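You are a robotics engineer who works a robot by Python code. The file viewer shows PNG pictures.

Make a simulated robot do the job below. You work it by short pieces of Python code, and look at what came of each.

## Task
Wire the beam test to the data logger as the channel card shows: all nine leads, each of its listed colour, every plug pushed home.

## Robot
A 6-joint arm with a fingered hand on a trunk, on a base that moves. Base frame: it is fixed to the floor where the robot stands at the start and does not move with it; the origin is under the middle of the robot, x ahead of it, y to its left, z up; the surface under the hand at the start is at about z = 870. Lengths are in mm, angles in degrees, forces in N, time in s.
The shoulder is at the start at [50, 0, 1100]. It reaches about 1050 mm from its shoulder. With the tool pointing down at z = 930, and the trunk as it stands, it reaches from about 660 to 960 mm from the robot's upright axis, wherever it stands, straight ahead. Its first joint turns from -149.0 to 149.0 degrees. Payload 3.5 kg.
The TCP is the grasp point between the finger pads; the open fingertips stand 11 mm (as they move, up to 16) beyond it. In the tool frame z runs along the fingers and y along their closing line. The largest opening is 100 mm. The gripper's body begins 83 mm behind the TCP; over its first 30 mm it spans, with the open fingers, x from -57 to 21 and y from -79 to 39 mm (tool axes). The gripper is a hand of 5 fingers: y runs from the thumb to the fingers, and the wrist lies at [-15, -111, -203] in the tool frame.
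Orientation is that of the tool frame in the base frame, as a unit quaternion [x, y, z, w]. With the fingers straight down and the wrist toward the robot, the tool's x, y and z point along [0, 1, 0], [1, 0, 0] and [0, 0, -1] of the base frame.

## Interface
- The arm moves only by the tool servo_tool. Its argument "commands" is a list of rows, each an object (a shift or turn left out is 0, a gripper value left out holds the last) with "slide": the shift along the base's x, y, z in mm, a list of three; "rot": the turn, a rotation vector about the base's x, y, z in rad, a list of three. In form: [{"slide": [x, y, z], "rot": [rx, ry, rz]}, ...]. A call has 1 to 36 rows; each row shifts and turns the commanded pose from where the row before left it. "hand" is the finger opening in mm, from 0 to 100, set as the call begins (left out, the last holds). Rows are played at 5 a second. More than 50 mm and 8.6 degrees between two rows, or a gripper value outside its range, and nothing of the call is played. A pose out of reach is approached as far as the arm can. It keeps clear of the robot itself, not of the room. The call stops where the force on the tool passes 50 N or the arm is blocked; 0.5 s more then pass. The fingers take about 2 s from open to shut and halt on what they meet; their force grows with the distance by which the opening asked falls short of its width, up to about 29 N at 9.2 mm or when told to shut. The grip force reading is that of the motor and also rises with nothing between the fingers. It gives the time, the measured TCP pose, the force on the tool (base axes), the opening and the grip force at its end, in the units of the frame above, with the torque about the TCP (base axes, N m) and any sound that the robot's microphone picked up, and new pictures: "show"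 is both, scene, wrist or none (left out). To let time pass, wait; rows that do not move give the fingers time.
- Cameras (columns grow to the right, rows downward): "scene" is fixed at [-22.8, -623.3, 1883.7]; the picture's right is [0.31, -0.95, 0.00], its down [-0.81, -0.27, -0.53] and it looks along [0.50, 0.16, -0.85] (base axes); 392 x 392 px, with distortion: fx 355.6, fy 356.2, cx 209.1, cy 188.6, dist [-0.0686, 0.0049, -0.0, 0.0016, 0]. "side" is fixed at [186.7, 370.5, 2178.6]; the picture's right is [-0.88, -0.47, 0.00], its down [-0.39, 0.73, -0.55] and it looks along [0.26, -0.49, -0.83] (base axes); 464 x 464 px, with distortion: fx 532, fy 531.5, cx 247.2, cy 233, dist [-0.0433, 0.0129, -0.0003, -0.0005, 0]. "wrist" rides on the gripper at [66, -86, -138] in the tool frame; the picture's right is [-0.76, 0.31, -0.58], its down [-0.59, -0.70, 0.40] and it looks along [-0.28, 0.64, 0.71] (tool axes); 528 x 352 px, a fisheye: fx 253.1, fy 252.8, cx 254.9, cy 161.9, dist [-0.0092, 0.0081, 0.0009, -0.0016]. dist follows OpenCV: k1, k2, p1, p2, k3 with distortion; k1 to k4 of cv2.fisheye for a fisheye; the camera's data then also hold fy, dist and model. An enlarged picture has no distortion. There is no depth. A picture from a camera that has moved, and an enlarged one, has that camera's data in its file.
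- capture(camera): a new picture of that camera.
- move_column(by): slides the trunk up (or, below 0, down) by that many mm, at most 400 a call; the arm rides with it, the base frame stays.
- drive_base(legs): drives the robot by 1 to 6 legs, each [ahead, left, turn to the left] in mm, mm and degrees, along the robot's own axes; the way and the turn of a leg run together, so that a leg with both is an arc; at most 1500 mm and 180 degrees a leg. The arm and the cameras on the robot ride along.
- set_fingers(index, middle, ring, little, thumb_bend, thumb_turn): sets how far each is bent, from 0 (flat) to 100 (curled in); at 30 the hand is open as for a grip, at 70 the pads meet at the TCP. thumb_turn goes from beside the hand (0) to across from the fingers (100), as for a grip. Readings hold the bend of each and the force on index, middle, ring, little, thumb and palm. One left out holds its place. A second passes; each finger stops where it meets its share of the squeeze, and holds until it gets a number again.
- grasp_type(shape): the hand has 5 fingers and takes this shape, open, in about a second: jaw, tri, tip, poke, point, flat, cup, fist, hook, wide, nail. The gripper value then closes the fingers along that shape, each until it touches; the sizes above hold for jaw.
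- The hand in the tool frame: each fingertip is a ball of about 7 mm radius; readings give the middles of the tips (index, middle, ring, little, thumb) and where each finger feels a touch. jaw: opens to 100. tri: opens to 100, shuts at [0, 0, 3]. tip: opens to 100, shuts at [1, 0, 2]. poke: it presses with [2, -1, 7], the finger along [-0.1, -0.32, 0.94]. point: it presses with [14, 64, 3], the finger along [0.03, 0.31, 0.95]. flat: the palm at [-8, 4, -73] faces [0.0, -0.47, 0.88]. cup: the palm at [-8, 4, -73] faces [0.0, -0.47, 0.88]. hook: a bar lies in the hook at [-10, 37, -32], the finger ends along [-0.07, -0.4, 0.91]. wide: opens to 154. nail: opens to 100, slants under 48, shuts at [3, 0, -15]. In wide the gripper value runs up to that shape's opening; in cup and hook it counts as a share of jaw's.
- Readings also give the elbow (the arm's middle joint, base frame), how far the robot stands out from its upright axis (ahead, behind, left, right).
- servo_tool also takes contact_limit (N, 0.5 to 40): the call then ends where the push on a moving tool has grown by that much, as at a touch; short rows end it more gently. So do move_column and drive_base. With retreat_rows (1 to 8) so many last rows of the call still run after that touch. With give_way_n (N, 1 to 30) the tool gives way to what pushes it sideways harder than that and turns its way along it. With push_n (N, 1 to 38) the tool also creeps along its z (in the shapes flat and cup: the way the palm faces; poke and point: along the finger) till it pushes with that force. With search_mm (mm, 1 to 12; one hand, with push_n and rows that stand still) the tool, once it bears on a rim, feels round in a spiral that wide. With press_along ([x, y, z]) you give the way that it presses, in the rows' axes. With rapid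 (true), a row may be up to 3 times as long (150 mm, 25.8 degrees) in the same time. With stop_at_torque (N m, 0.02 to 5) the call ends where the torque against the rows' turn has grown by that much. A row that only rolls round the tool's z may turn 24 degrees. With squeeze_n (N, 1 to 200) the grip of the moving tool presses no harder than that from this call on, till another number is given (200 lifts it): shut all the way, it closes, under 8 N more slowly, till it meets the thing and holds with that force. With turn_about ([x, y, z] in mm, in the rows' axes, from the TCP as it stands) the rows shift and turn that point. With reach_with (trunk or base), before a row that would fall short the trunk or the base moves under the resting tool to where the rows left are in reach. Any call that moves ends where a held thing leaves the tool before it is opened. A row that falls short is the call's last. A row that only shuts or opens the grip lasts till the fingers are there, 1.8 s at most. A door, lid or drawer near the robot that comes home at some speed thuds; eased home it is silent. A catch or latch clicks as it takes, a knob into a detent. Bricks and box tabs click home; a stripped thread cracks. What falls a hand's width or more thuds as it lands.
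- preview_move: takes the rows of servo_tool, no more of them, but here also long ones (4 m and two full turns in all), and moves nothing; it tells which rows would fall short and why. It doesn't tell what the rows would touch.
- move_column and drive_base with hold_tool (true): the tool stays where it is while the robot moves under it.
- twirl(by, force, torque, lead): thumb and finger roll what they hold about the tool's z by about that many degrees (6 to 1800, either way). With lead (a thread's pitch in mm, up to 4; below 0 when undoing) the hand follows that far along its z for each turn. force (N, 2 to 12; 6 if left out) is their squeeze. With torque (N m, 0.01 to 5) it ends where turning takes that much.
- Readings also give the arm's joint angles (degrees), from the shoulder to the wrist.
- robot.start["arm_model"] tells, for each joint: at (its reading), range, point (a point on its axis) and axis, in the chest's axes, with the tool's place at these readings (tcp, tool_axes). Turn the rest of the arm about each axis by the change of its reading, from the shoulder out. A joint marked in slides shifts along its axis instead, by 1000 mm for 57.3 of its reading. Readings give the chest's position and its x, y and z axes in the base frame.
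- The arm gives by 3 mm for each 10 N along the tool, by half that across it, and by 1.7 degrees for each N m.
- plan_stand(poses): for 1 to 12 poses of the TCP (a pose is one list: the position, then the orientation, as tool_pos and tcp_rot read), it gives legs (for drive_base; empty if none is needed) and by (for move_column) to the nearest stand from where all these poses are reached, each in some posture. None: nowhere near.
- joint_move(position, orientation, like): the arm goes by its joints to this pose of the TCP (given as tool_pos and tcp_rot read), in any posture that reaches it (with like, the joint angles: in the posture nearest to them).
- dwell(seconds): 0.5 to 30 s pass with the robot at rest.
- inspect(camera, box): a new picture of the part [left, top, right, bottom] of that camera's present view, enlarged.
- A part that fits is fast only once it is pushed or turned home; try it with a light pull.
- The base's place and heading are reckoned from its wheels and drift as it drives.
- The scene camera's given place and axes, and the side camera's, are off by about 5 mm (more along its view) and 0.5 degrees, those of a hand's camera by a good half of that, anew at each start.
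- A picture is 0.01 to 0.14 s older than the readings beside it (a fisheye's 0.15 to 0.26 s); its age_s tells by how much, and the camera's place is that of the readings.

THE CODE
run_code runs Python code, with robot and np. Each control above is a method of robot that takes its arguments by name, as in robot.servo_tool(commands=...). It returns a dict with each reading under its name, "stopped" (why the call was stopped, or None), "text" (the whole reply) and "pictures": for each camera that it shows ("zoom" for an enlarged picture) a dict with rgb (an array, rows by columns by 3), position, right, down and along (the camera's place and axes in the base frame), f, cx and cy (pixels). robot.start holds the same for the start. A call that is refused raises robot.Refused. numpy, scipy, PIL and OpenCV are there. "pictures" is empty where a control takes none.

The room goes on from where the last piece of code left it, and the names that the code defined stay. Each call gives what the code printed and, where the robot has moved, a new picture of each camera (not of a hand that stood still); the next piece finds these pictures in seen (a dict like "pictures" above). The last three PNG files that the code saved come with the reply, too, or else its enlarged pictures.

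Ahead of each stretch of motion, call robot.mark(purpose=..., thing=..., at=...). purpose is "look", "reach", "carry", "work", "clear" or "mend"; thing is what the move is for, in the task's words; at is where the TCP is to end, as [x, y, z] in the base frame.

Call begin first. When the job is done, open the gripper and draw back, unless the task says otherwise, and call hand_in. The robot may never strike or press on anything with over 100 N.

Request:
begin()

```text
The code runs in /workdir/runs/start0.
time_s: 0.0
tool_pos: [771.0, 27.5, 1170.5]
tcp_rot: [0.707, 0.707, 0.0, 0.001]
force: [-0.3, 0.2, 0.6]
moment: [0.02, 0.01, 0.02]
opening: 100.0
gripper_force: 0.1
shape: jaw
bend: [30.0, 30.0, 30.0, 30.0, 30.0, 98.0]
finger forces: [0.0, 0.0, 0.0, 0.0, 0.1, 0.0]
fingertips: [[6.3, 54.9, 0.4], [-11.1, 56.7, 2.9], [-29.0, 56.8, 0.2], [-42.6, 53.3, -21.3], [0.2, -57.6, 2.8]]
joint angles: [-1.2, 114.1, 0.0, 10.8, -0.7, -77.1, 1.1]
elbow: [567.1, 9.6, 1333.0]
trunk travel left (down, up): [-595.0, 115.0]
robot x, y, heading: [0.8, 0.9, 0.1]
stands out: [842.0, 310.0, 310.0, 310.0]
chest position: [-0.9, 0.8, 1099.7]
chest axes: [[1.0, 0.0, 0.0005], [0.0, 1.0, -0.0007], [-0.0005, 0.0007, 1.0]]
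at 0 s; pictures: scene, wrist, side
```

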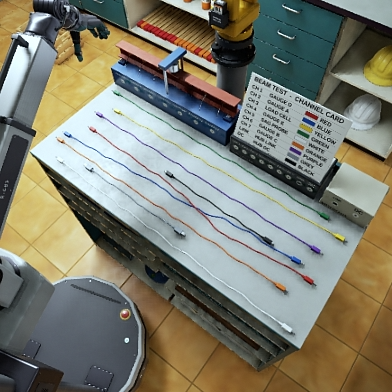

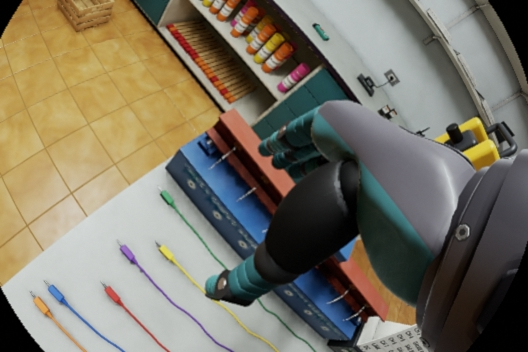

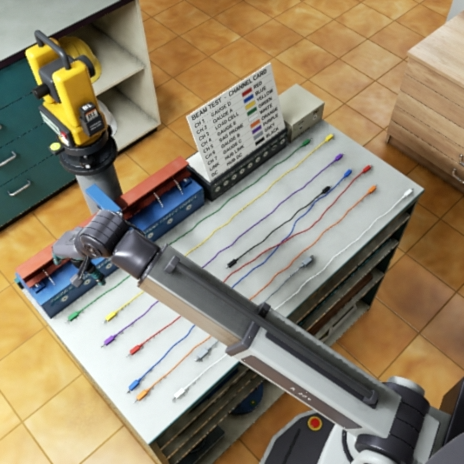

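```python
print(robot.start.keys())
print(robot.start['arm_model'])
for k,v in robot.start['pictures'].items():
    print(k,{a:b for a,b in v.items() if a!='rgb'})
from PIL import Image
def zoom(cam,box,name=None):
    r=robot.inspect(camera=cam,box=box)
    p=r['pictures']['zoom']
    if name: Image.fromarray(p['rgb']).save(name)
    return p
z=zoom('scene',[240,65,360,185],'a.png')
print({a:b for a,b in z.items() if a!='rgb'}, z['rgb'].shape)
z=zoom('scene',[225,125,385,235],'b.png')
z=zoom('scene',[100,30,250,160],'c.png')
```

```text
dict_keys(['stopped', 'text', 'time_s', 'tool_pos', 'tcp_rot', 'force', 'moment', 'opening', 'gripper_force', 'shape', 'bend', 'finger forces', 'fingertips', 'joint angles', 'elbow', 'trunk travel left (down, up)', 'robot x, y, heading', 'stands out', 'chest position', 'chest axes', 'pictures', 'arm_model'])
{'at': [-1.16, 114.13, 0.0, 10.82, -0.71, -77.14, 1.08], 'range': [[-147.0, 147.0], [38.0, 138.0], [0.0, 0.0], [0.0, 19.0], [-164.0, 164.0], [-115.0, 115.0], [-172.0, 172.0]], 'point': [[50.5, -0.7, -129.7], [50.5, -0.8, 0.3], [379.1, 5.8, 147.3], [569.7, 9.6, 232.6], [569.7, 9.6, 232.6], [660.9, 11.4, 273.4], [700.0, 11.5, 221.5]], 'axis': [[-0.0005, 0.0007, -1.0], [0.0202, -0.9998, -0.0007], [0.0, 0.0, 0.0], [0.9126, 0.0182, 0.4084], [0.9126, 0.0182, 0.4084], [0.0152, -0.9998, 0.0107], [0.6014, 0.0006, -0.7989]], 'slides': [False, False, False, True, False, False, False], 'tcp': [772.0, 26.6, 70.4], 'tool_axes': [[-0.0001, 1.0, 0.0007], [1.0, 0.0001, -0.0005], [-0.0005, 0.0007, -1.0]]}
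scene {'position': array([ -22.8, -623.3, 1883.7]), 'right': array([ 0.3132, -0.9497,  0.    ]), 'down': array([-0.8079, -0.2664, -0.5256]), 'along': array([ 0.4992,  0.1646, -0.8507]), 'f': 355.6, 'cx': 209.1, 'cy': 188.6, 'fy': 356.2, 'dist': array([-0.0686,  0.0049, -0.    ,  0.0016,  0.    ]), 'model': 'radial', 'age_s': 0.099}
wrist {'position': array([ 683.9,   95.1, 1309. ]), 'right': array([ 0.3047, -0.757 ,  0.5781]), 'down': array([-0.7025, -0.5885, -0.4002]), 'along': array([ 0.6431, -0.2841, -0.7111]), 'f': 253.1, 'cx': 254.9, 'cy': 161.9, 'fy': 252.8, 'dist': array([-0.0092,  0.0081,  0.0009, -0.0016]), 'model': 'fisheye', 'age_s': 0.18}
side {'position': array([ 186.7,  370.5, 2178.6]), 'right': array([-0.8822, -0.4708,  0.    ]), 'down': array([-0.392 ,  0.7346, -0.5537]), 'along': array([ 0.2607, -0.4885, -0.8327]), 'f': 532.0, 'cx': 247.2, 'cy': 233.0, 'fy': 531.5, 'dist': array([-0.0433,  0.0129, -0.0003, -0.0005,  0.    ]), 'model': 'radial', 'age_s': 0.127}
{'position': array([ -22.8, -623.3, 1883.7]), 'right': array([ 0.3132, -0.9497,  0.    ]), 'down': array([-0.8079, -0.2664, -0.5256]), 'along': array([ 0.4992,  0.1646, -0.8507]), 'f': 1135.0, 'cx': -98.7, 'cy': 402.4, 'age_s': 0.099} (392, 392, 3)
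at 0 s; pictures: a.png, b.png, c.png
```

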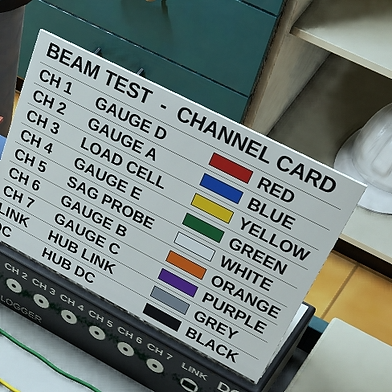

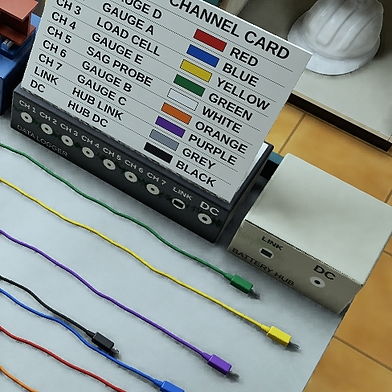

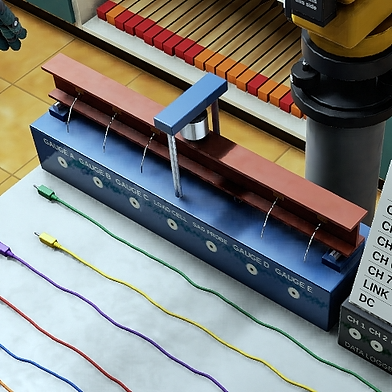

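```python
import cv2
def big(p,name,s=2):
    im=Image.fromarray(p['rgb']); im=im.resize((im.width*s,im.height*s),Image.BICUBIC); im.save(name)
Z={}
def zz(cam,box,name,s=2):
    p=zoom(cam,box); Z[name]=p; big(p,name+'.png',s); return p
zz('scene',[230,135,295,200],'a')
zz('scene',[280,155,345,220],'b')
zz('scene',[310,170,375,235],'c')
```

```text
at 0 s; pictures: a.png, b.png, c.png
```

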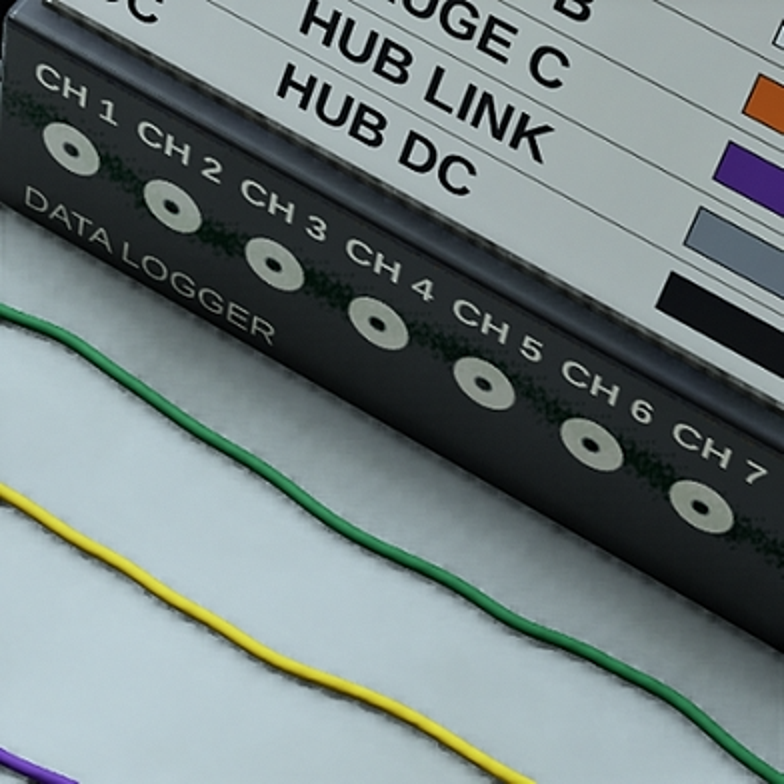

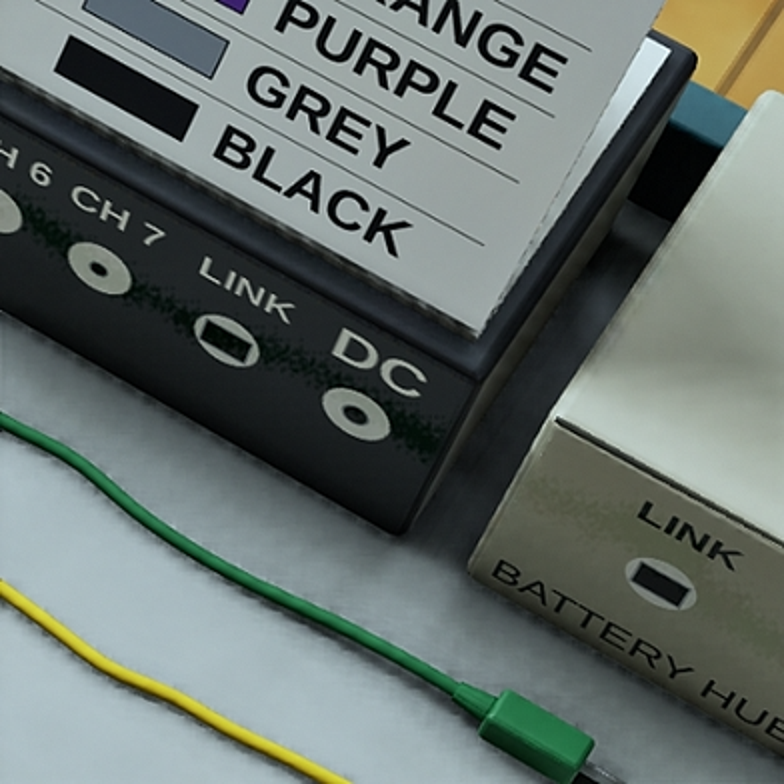

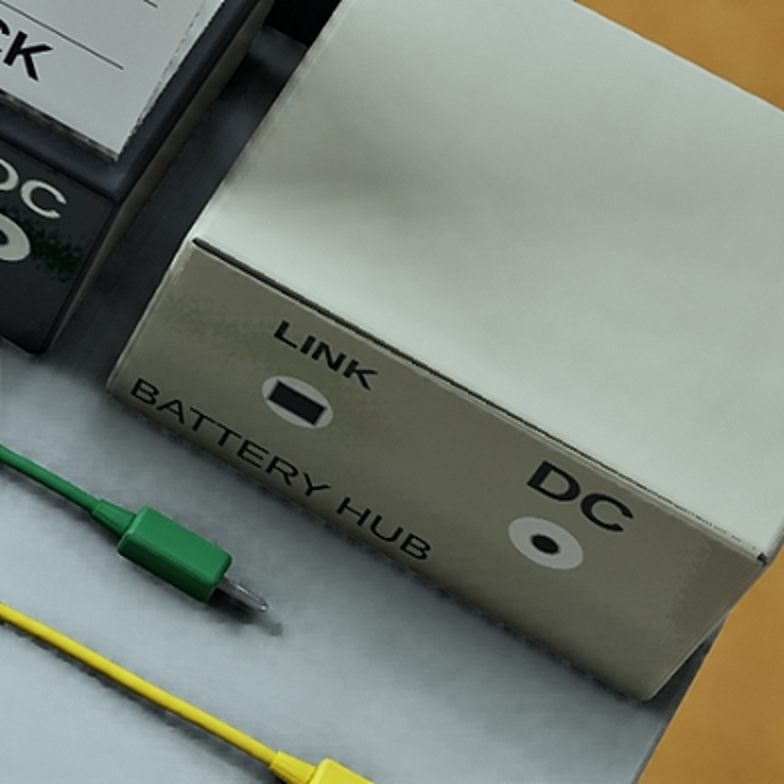

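```python
zz('scene',[108,65,173,130],'d')
zz('scene',[165,90,230,155],'e')
zz('scene',[50,110,115,175],'f')
```

```text
at 0 s; pictures: d.png, e.png, f.png
```

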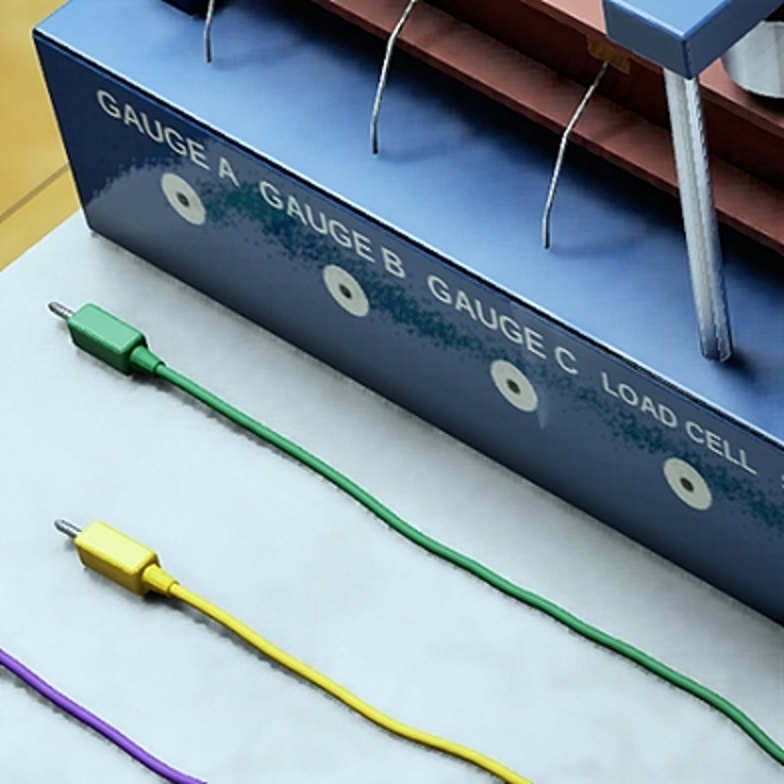

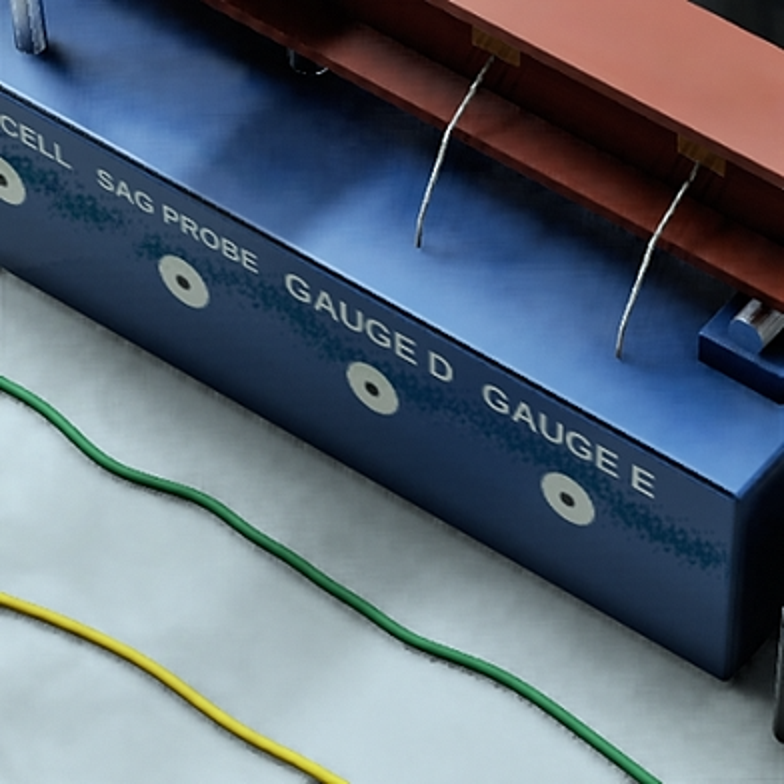

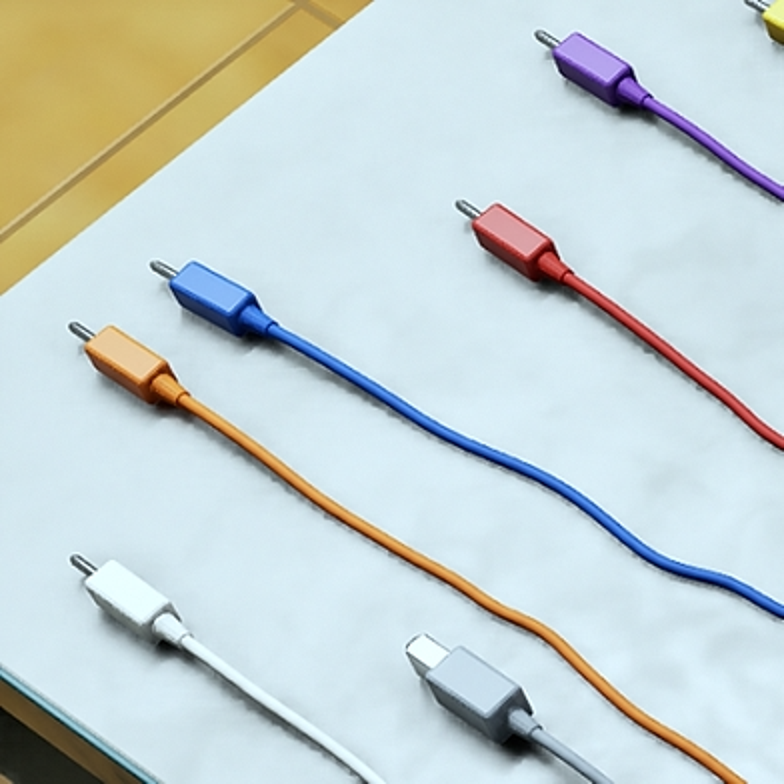

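```python
zz('scene',[285,205,350,270],'g')
zz('scene',[250,230,315,295],'h')
zz('scene',[255,275,320,340],'i')
```

```text
at 0 s; pictures: g.png, h.png, i.png
```

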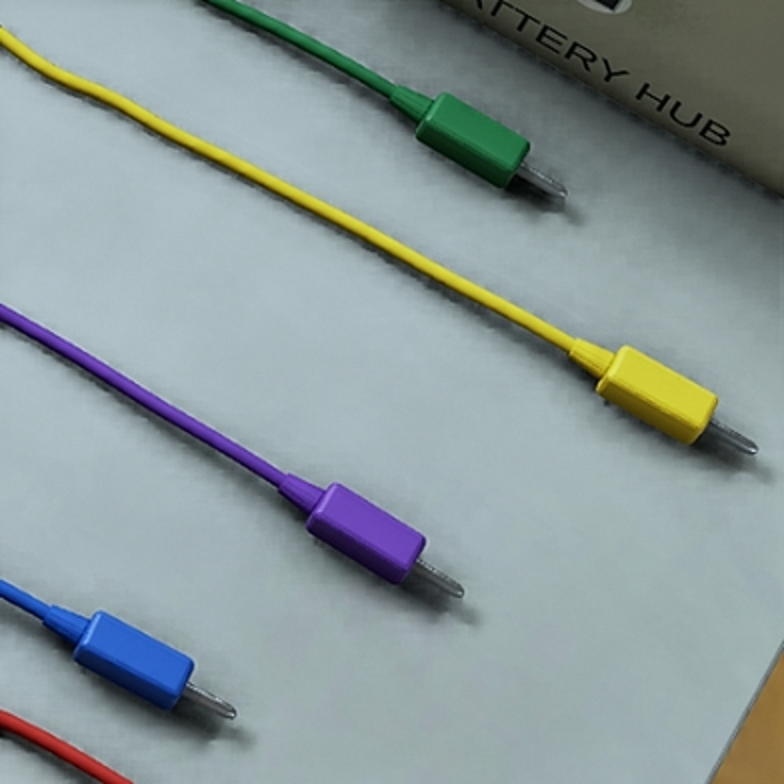

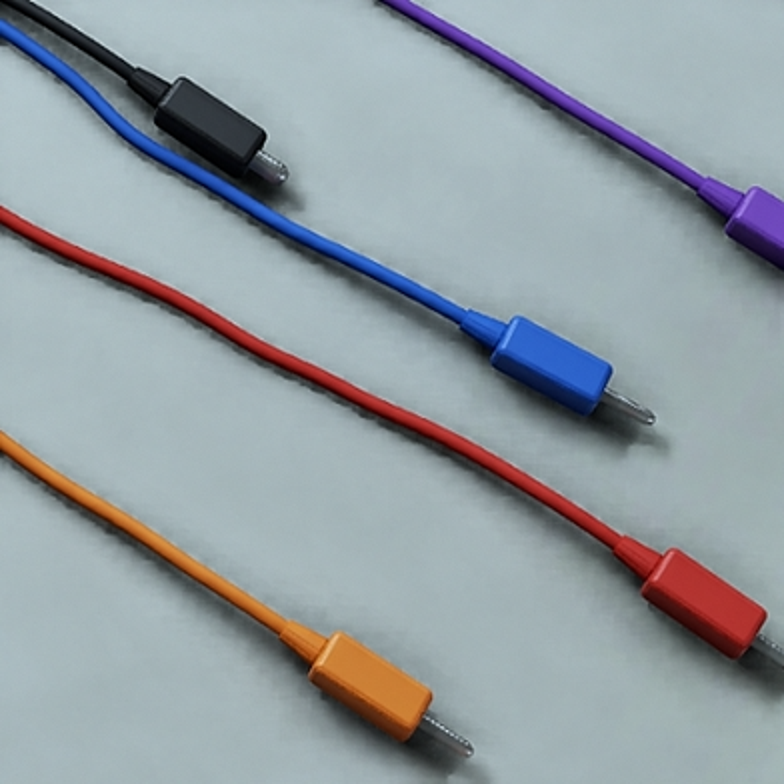

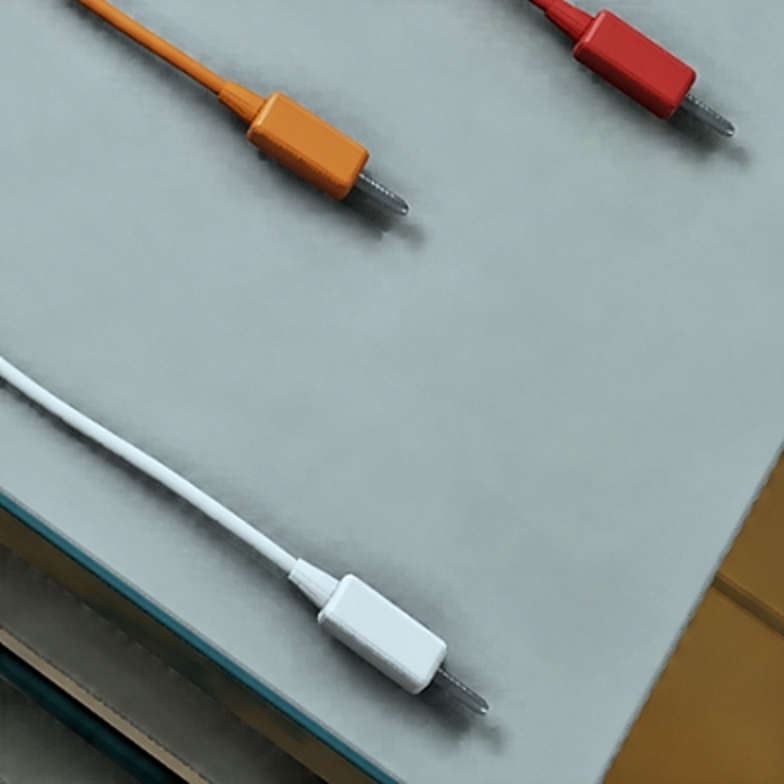

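```python
zz('scene',[140,160,220,240],'j')
zz('scene',[20,60,220,260],'k')
zz('scene',[170,140,390,360],'l')
```

```text
at 0 s; pictures: j.png, k.png, l.png
```

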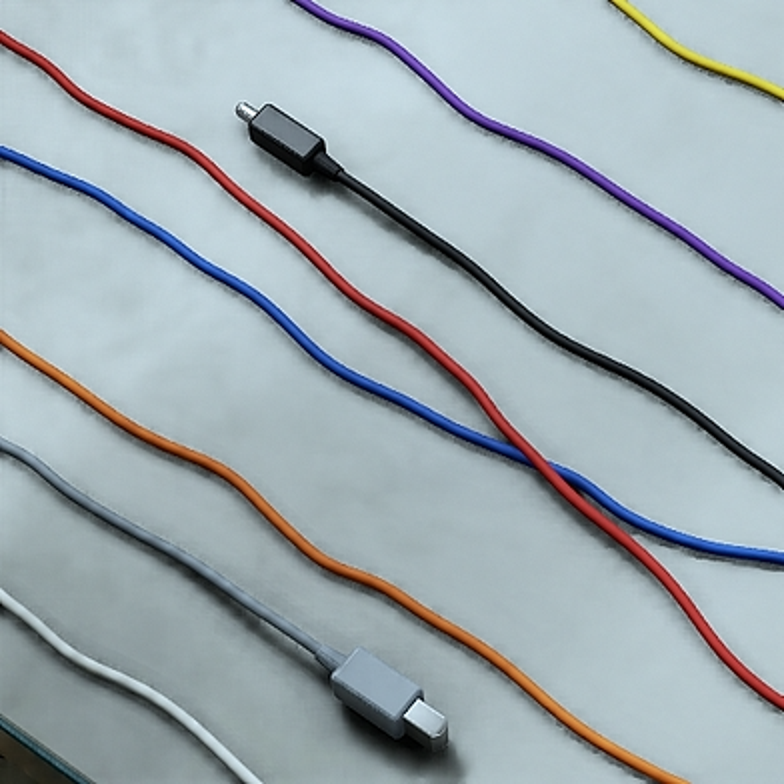

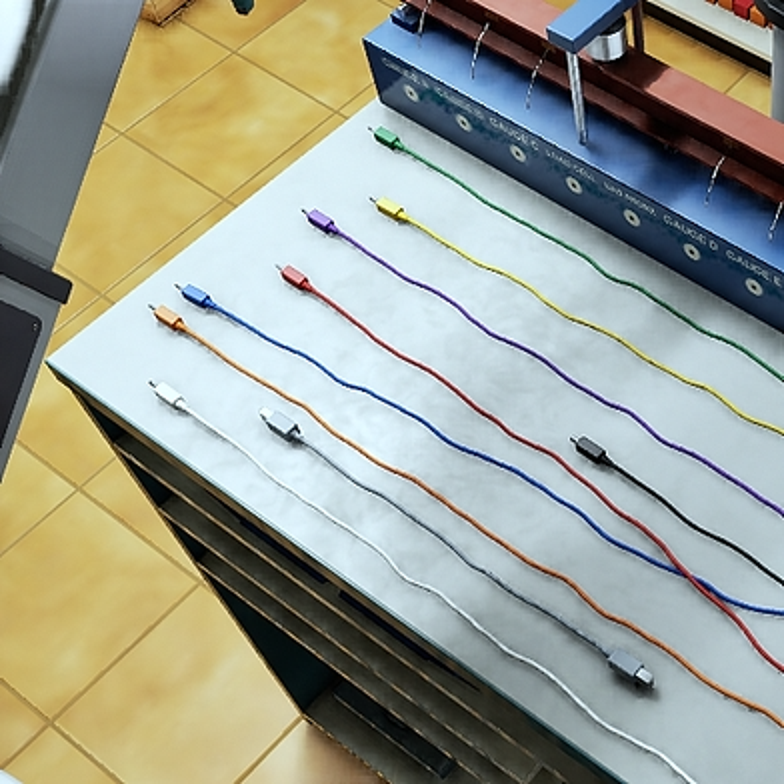

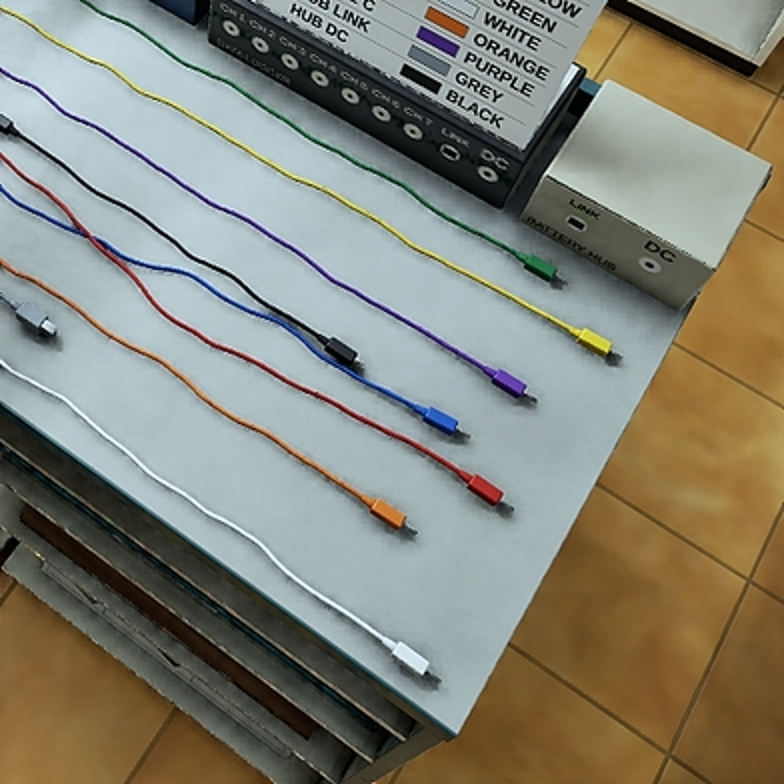

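```python
zz('side',[200,125,290,215],'sa')
zz('side',[265,90,355,180],'sb')
zz('side',[130,170,220,260],'sc')
```

```text
at 0 s; pictures: sa.png, sb.png, sc.png
```

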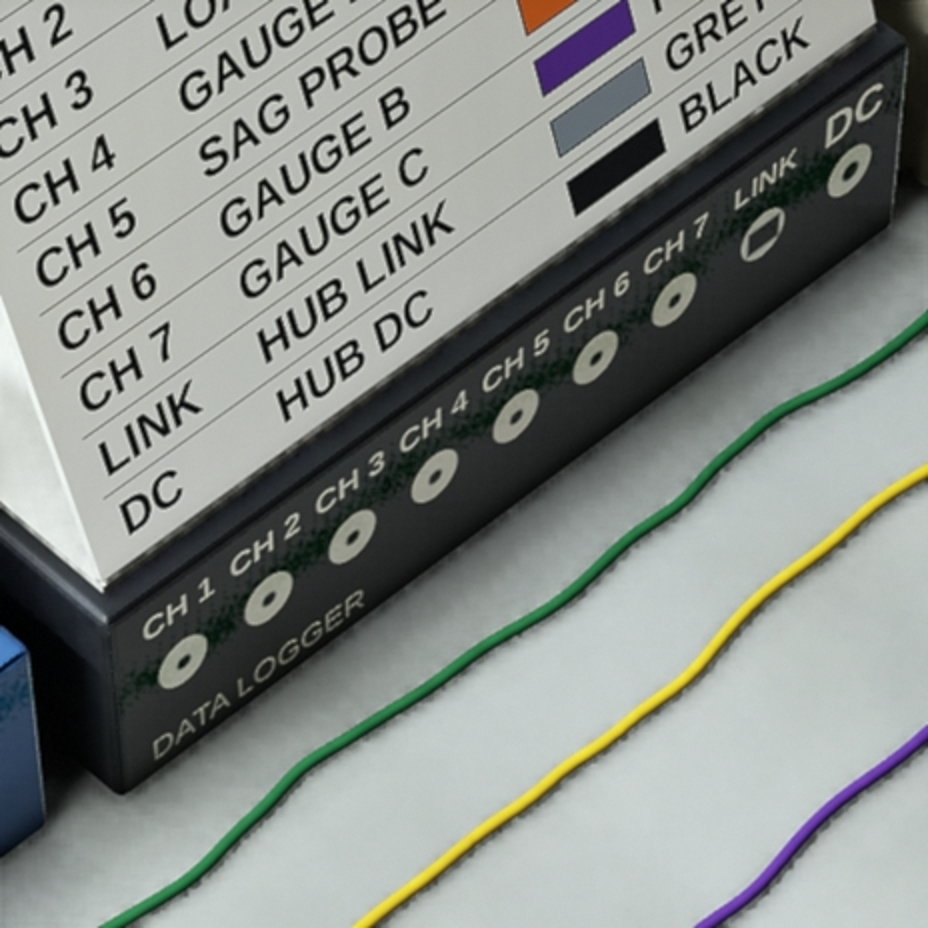

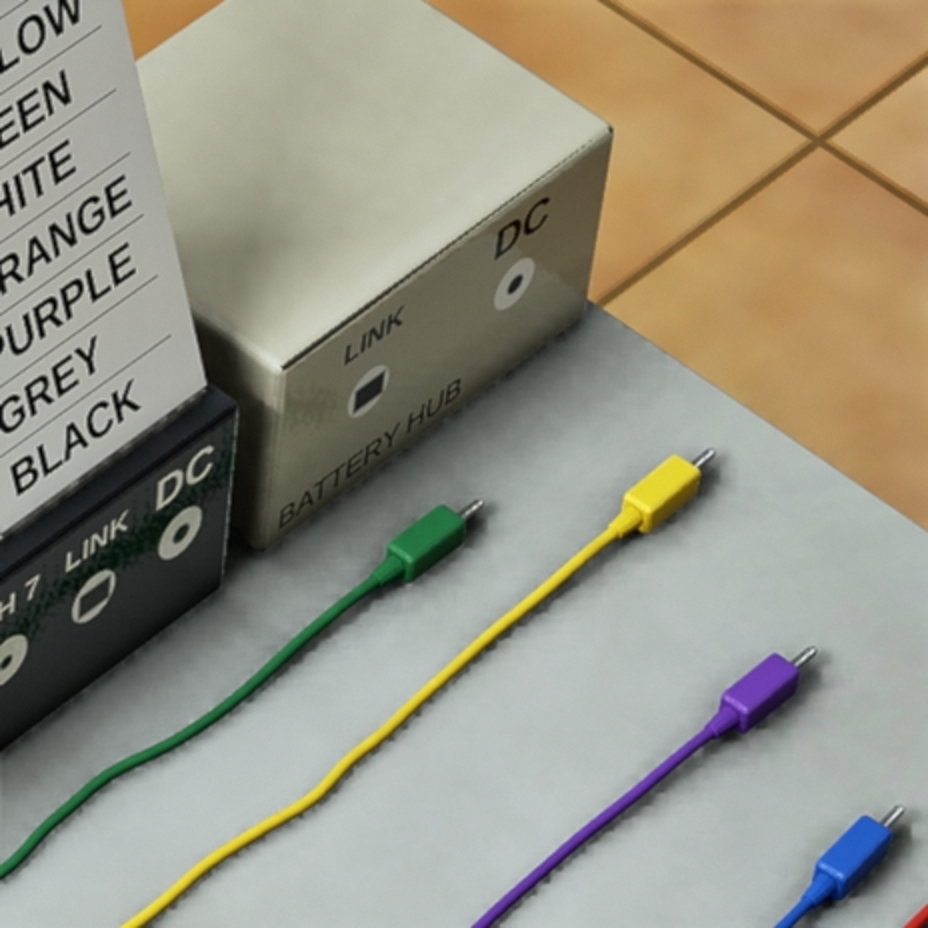

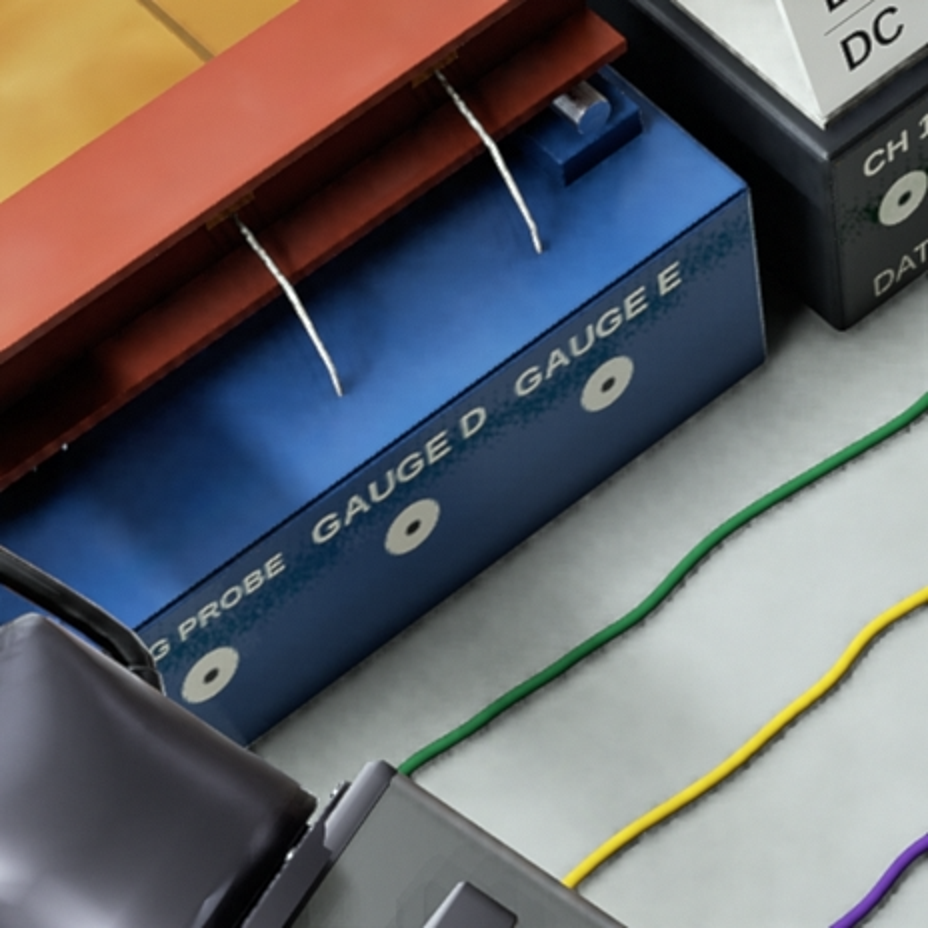

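```python
zz('side',[45,260,135,350],'sd')
zz('side',[110,325,200,415],'se')
zz('side',[335,150,425,240],'sf')
```

```text
at 0 s; pictures: sd.png, se.png, sf.png
```

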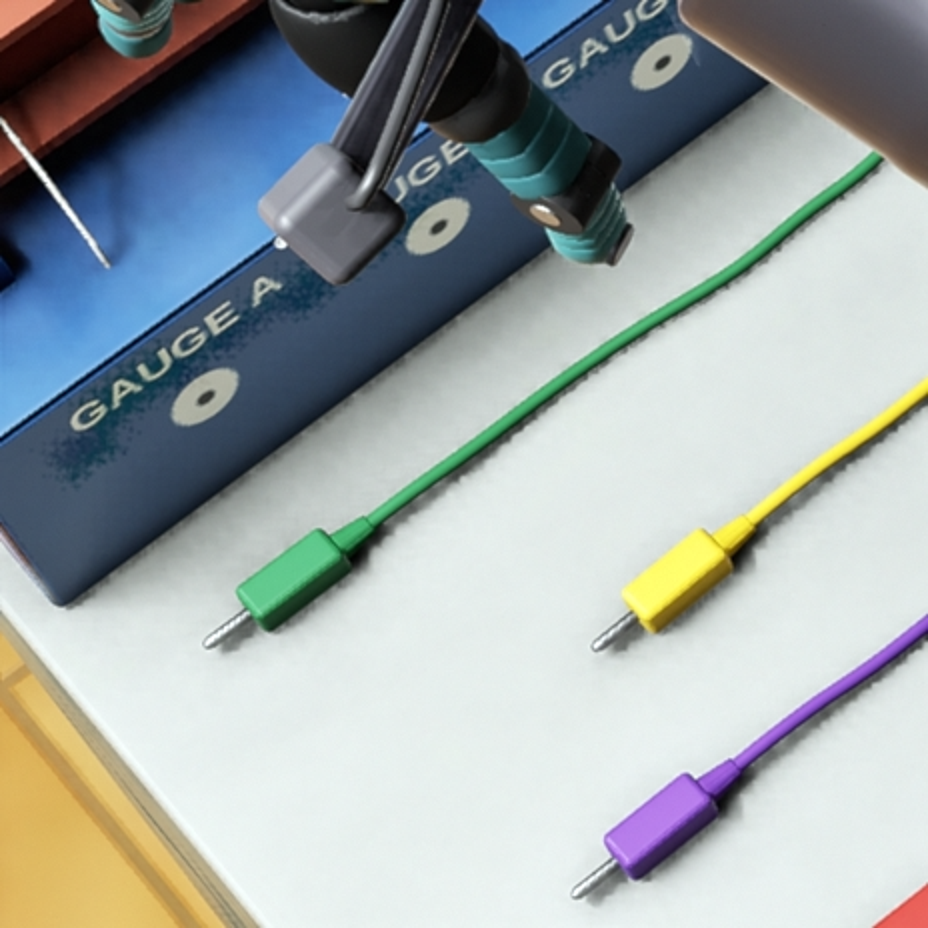

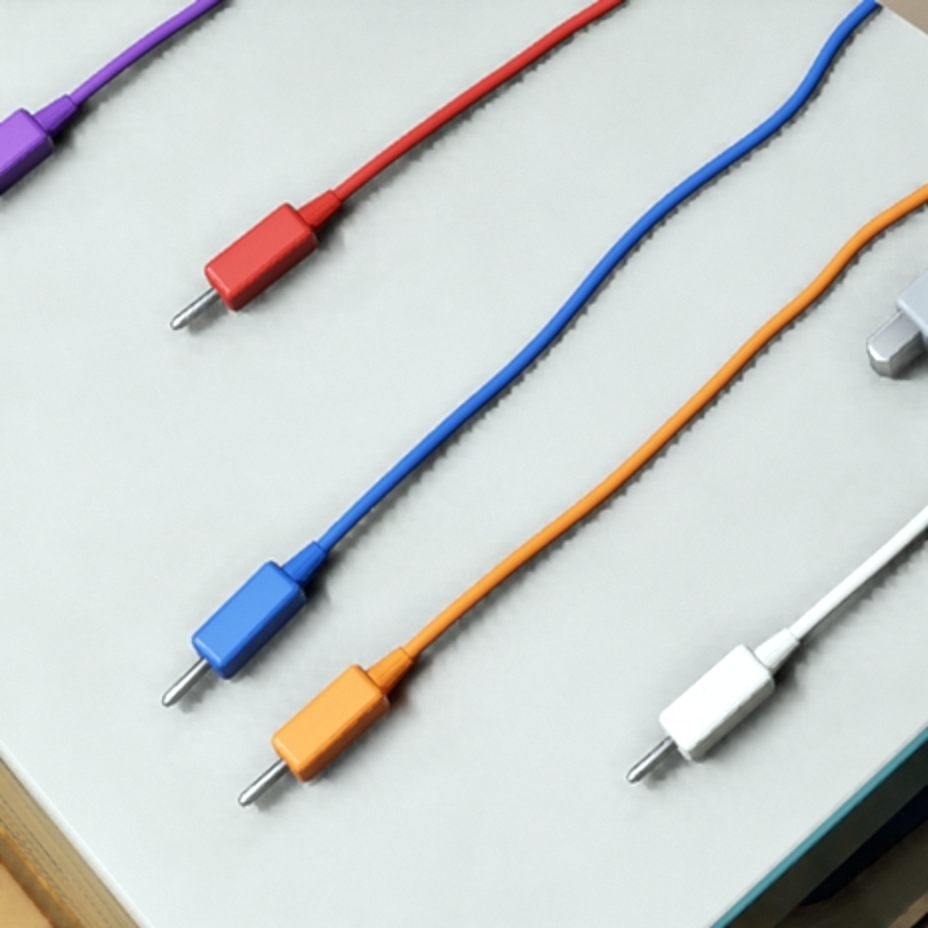

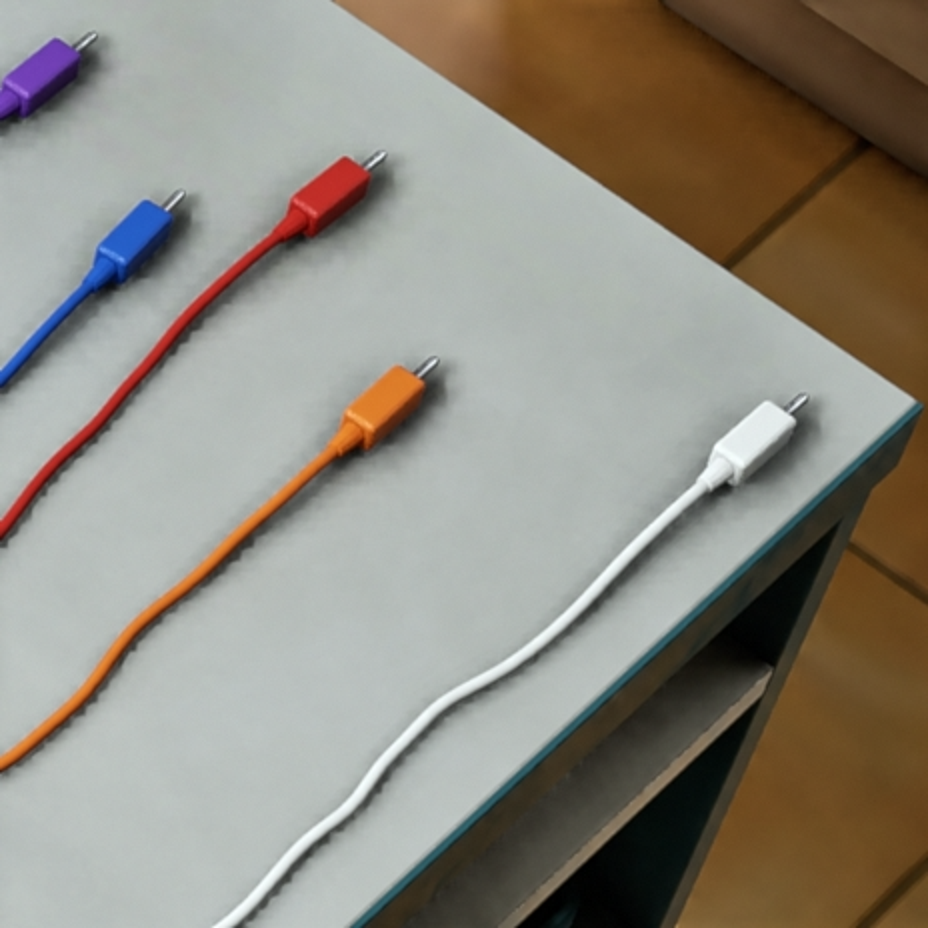

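```python
zz('side',[220,225,320,325],'sg')
zz('side',[40,200,140,300],'sh')
zz('scene',[35,0,115,80],'si')
```

```text
at 0 s; pictures: sg.png, sh.png, si.png
```

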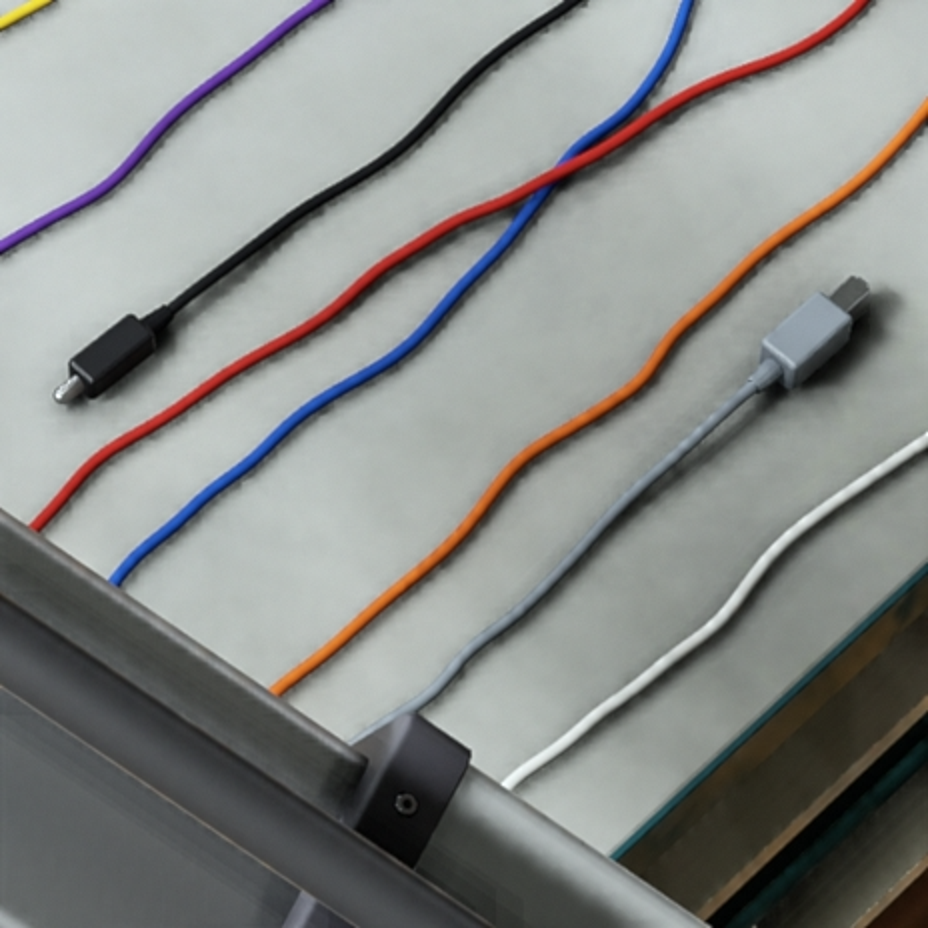

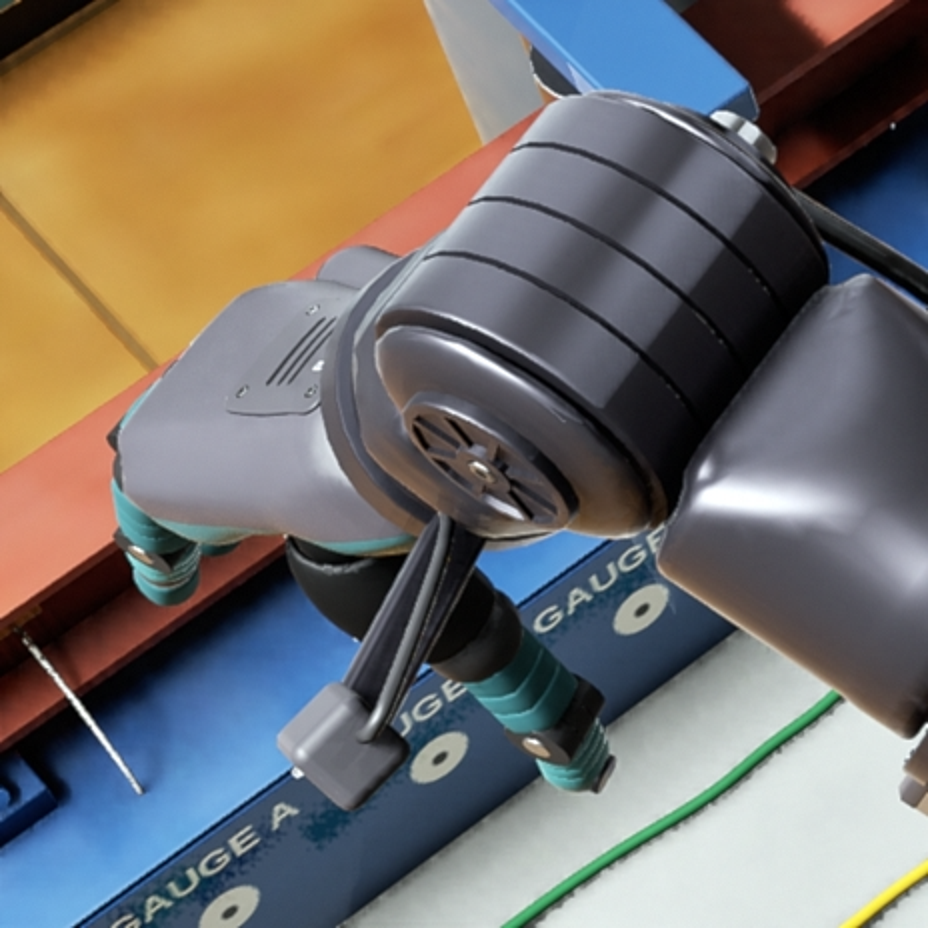

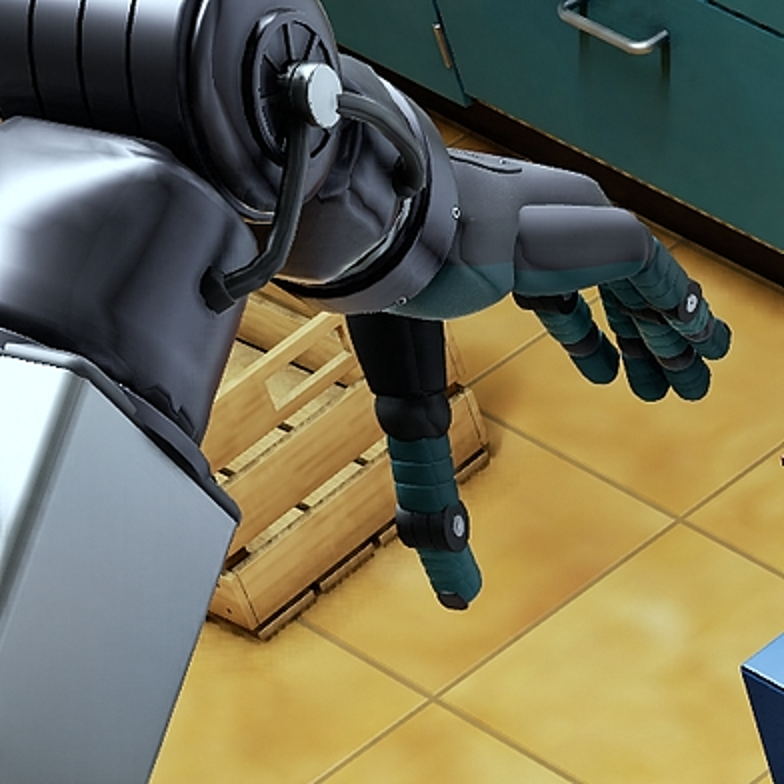

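```python
from scipy.spatial.transform import Rotation as Rot
from scipy.optimize import least_squares
np.set_printoptions(precision=2,suppress=True,linewidth=160)
def ray(p,u,v,s=1):
    # u,v in picture scaled by s
    u=(u+0.5)/s-0.5; v=(v+0.5)/s-0.5
    fy=p.get('fy',p['f'])
    if 'dist' in p and p.get('model')=='fisheye':
        K=np.array([[p['f'],0,p['cx']],[0,fy,p['cy']],[0,0,1]])
        x,y=cv2.fisheye.undistortPoints(np.array([[[u,v]]],float),K,np.array(p['dist'],float))[0,0]
    elif 'dist' in p:
        K=np.array([[p['f'],0,p['cx']],[0,fy,p['cy']],[0,0,1]])
        x,y=cv2.undistortPoints(np.array([[[u,v]]],float),K,np.array(p['dist'],float))[0,0]
    else:
        x=(u-p['cx'])/p['f']; y=(v-p['cy'])/fy
    d=np.array(p['along'])+x*np.array(p['right'])+y*np.array(p['down'])
    return np.array(p['position'],float), d/np.linalg.norm(d)
def proj(p,X,s=1):
    d=np.array(X,float)-p['position']
    c=np.array([d@p['right'],d@p['down'],d@p['along']])
    fy=p.get('fy',p['f'])
    K=np.array([[p['f'],0,p['cx']],[0,fy,p['cy']],[0,0,1]])
    if 'dist' in p and p.get('model')=='fisheye':
        uv=cv2.fisheye.projectPoints(c.reshape(1,1,3),np.zeros(3),np.zeros(3),K,np.array(p['dist'],float))[0][0,0]
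    elif 'dist' in p:
        uv=cv2.projectPoints(c.reshape(1,1,3),np.zeros(3),np.zeros(3),K,np.array(p['dist'],float))[0][0,0]
    else:
        uv=np.array([p['cx']+p['f']*c[0]/c[2],p['cy']+fy*c[1]/c[2]])
    return (uv+0.5)*s-0.5
def tri(rays):
    A=np.zeros((3,3));b=np.zeros(3)
    for o,d in rays:
        M=np.eye(3)-np.outer(d,d);A+=M;b+=M@o
    X=np.linalg.solve(A,b)
    return X,[float(np.linalg.norm(np.cross(X-o,d))) for o,d in rays]
def onz(r,z):
    o,d=r; return o+d*(z-o[2])/d[2]
obs={
'CH1':[('a',71,149),('sa',183,661)],
'CH2':[('a',172,207),('sa',268,598)],
'CH3':[('a',274,265),('sa',352,537)],
'CH4':[('a',378,324),('sa',434,476)],
'CH5':[('a',484,384),('sa',515,416)],
'CH6':[('a',591,445),('sa',595,358)],
'CH7':[('a',701,507),('sa',674,300)],
'LINK':[('b',226,341),('sa',762,235)],
'DC':[('b',356,414),('sa',849,171)],
'HLINK':[('c',297,403),('sb',369,391)],
'HDC':[('c',545,544),('sb',515,285)],
'A':[('d',183,200),('sd',205,398)],
'B':[('d',346,291),('sd',438,227)],
'C':[('d',513,386),('sd',661,62)],
'SAG':[('e',184,282),('sc',210,676)],
'D':[('e',372,389),('sc',413,527)],
'E':[('e',567,499),('sc',608,384)],
'greenLtip':[('d',51,307),('sd',206,645)],
'yellowLtip':[('d',57,524),('sd',594,648)],
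'purpleLtip':[('f',537,35),('sd',574,894)],
'redLtip':[('f',458,205),('se',173,325)],
'blueLtip':[('f',153,265),('se',166,702)],
'orangeLtip':[('f',71,327),('se',241,802)],
'whiteLtip':[('f',73,559),('se',630,778)],
'greenRtip':[('g',566,193),('sb',481,502)],
'yellowRtip':[('g',757,450),('sb',713,451)],
'purpleRtip':[('g',463,593),('sb',815,650)],
'blueRtip':[('g',235,714),('sb',903,809)],
'redRtip':[('i',734,131),('sf',385,153)],
'orangeRtip':[('i',408,210),('sf',437,359)],
'whiteRtip':[('i',486,710),('sf',806,396)],
'blackLtip':[('j',238,108),('sg',57,399)],
'rigFRbot':[('e',727,681),('sc',766,358)],
'rigFRtop':[('e',737,499),('sc',749,190)],
'rigFLbot':[('d',92,231),('sd',62,606)],
'logFRbot':[('b',402,534),('sb',222,590)],
}
P={}
for k,o in obs.items():
    X,e=tri([ray(Z[n],u,v,2) for n,u,v in o]); P[k]=X; print(k,X,np.round(e,1))
```

```text
CH1 [ 736.76 -470.89  912.52] [0.5 0.5]
CH2 [ 726.63 -504.01  911.44] [0.6 0.6]
CH3 [ 716.3  -536.85  910.63] [0.6 0.6]
CH4 [ 706.15 -569.82  909.86] [0.7 0.7]
CH5 [ 695.92 -602.87  909.13] [0.8 0.8]
CH6 [ 685.51 -635.67  908.41] [0.7 0.7]
CH7 [ 675.14 -668.77  907.81] [0.7 0.7]
LINK [ 663.61 -707.02  906.31] [0.8 0.8]
DC [ 651.88 -745.1   905.4 ] [0.8 0.8]
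HLINK [ 625.6 -831.3  903.9] [1. 1.]
HDC [ 604.33 -899.82  901.83] [0.9 0.9]
A [906.82  43.1  922.55] [0.4 0.4]
B [885.35 -25.6  921.42] [0.4 0.4]
C [863.76 -94.2  920.31] [0.1 0.1]
SAG [ 820.78 -232.19  917.03] [0.1 0.1]
D [ 798.69 -301.32  916.11] [0.1 0.1]
E [ 776.9  -370.45  914.96] [0.2 0.2]
greenLtip [882.74  89.3  884.25] [0.1 0.1]
yellowLtip [793.83  42.73 883.16] [0.6 0.6]
purpleLtip [756.75  99.74 884.72] [1.1 1.1]
redLtip [683.76  89.12 883.91] [1.6 1.6]
blueLtip [629.96 167.34 885.64] [1.6 1.6]
orangeLtip [600.12 178.55 885.52] [2.1 2.1]
whiteLtip [521.78 130.38 884.61] [2.5 2.5]
greenRtip [ 585.63 -840.79  863.52] [1.1 1.1]
yellowRtip [ 527.33 -899.43  861.67] [1.6 1.6]
purpleRtip [ 463.19 -831.93  863.12] [1.9 1.9]
blueRtip [ 412.71 -781.95  863.9 ] [2.2 2.2]
redRtip [ 362.13 -828.6   862.72] [2.7 2.7]
orangeRtip [ 317.51 -755.6   864.34] [3.1 3.1]
whiteRtip [ 211.2  -795.96  863.36] [4.1 4.1]
blackLtip [ 589.24 -259.46  876.85] [1.8 1.8]
rigFRbot [ 761.06 -426.93  870.15] [0.4 0.4]
rigFRtop [ 760.38 -426.3   952.62] [0.4 0.4]
rigFLbot [926.18  96.93 878.29] [0. 0.]
logFRbot [ 646.22 -769.2   860.6 ] [0.3 0.3]
at 0 s; pictures: none, as the robot has not moved
```

```python
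zz('wrist',[130,150,280,280],'wa')
zz('wrist',[10,230,160,350],'wb')
zz('wrist',[230,250,380,350],'wc')
for n in ['wa','wb','wc']: print({a:b for a,b in Z[n].items() if a!='rgb'},Z[n]['rgb'].shape)
```

```text
{'position': array([ 683.9,   95.1, 1309. ]), 'right': array([ 0.3 , -0.76,  0.58]), 'down': array([-0.7 , -0.59, -0.4 ]), 'along': array([ 0.64, -0.28, -0.71]), 'f': 758.1, 'cx': 446.1, 'cy': 72.1, 'age_s': 0.18} (528, 528, 3)
{'position': array([ 683.9,   95.1, 1309. ]), 'right': array([ 0.3 , -0.76,  0.58]), 'down': array([-0.7 , -0.59, -0.4 ]), 'along': array([ 0.64, -0.28, -0.71]), 'f': 284.8, 'cx': 610.6, 'cy': -83.0, 'age_s': 0.18} (528, 528, 3)
{'position': array([ 683.9,   95.1, 1309. ]), 'right': array([ 0.3 , -0.76,  0.58]), 'down': array([-0.7 , -0.59, -0.4 ]), 'along': array([ 0.64, -0.28, -0.71]), 'f': 649.1, 'cx': 79.5, 'cy': -192.1, 'age_s': 0.18} (528, 528, 3)
at 0 s; pictures: wa.png, wb.png, wc.png
```

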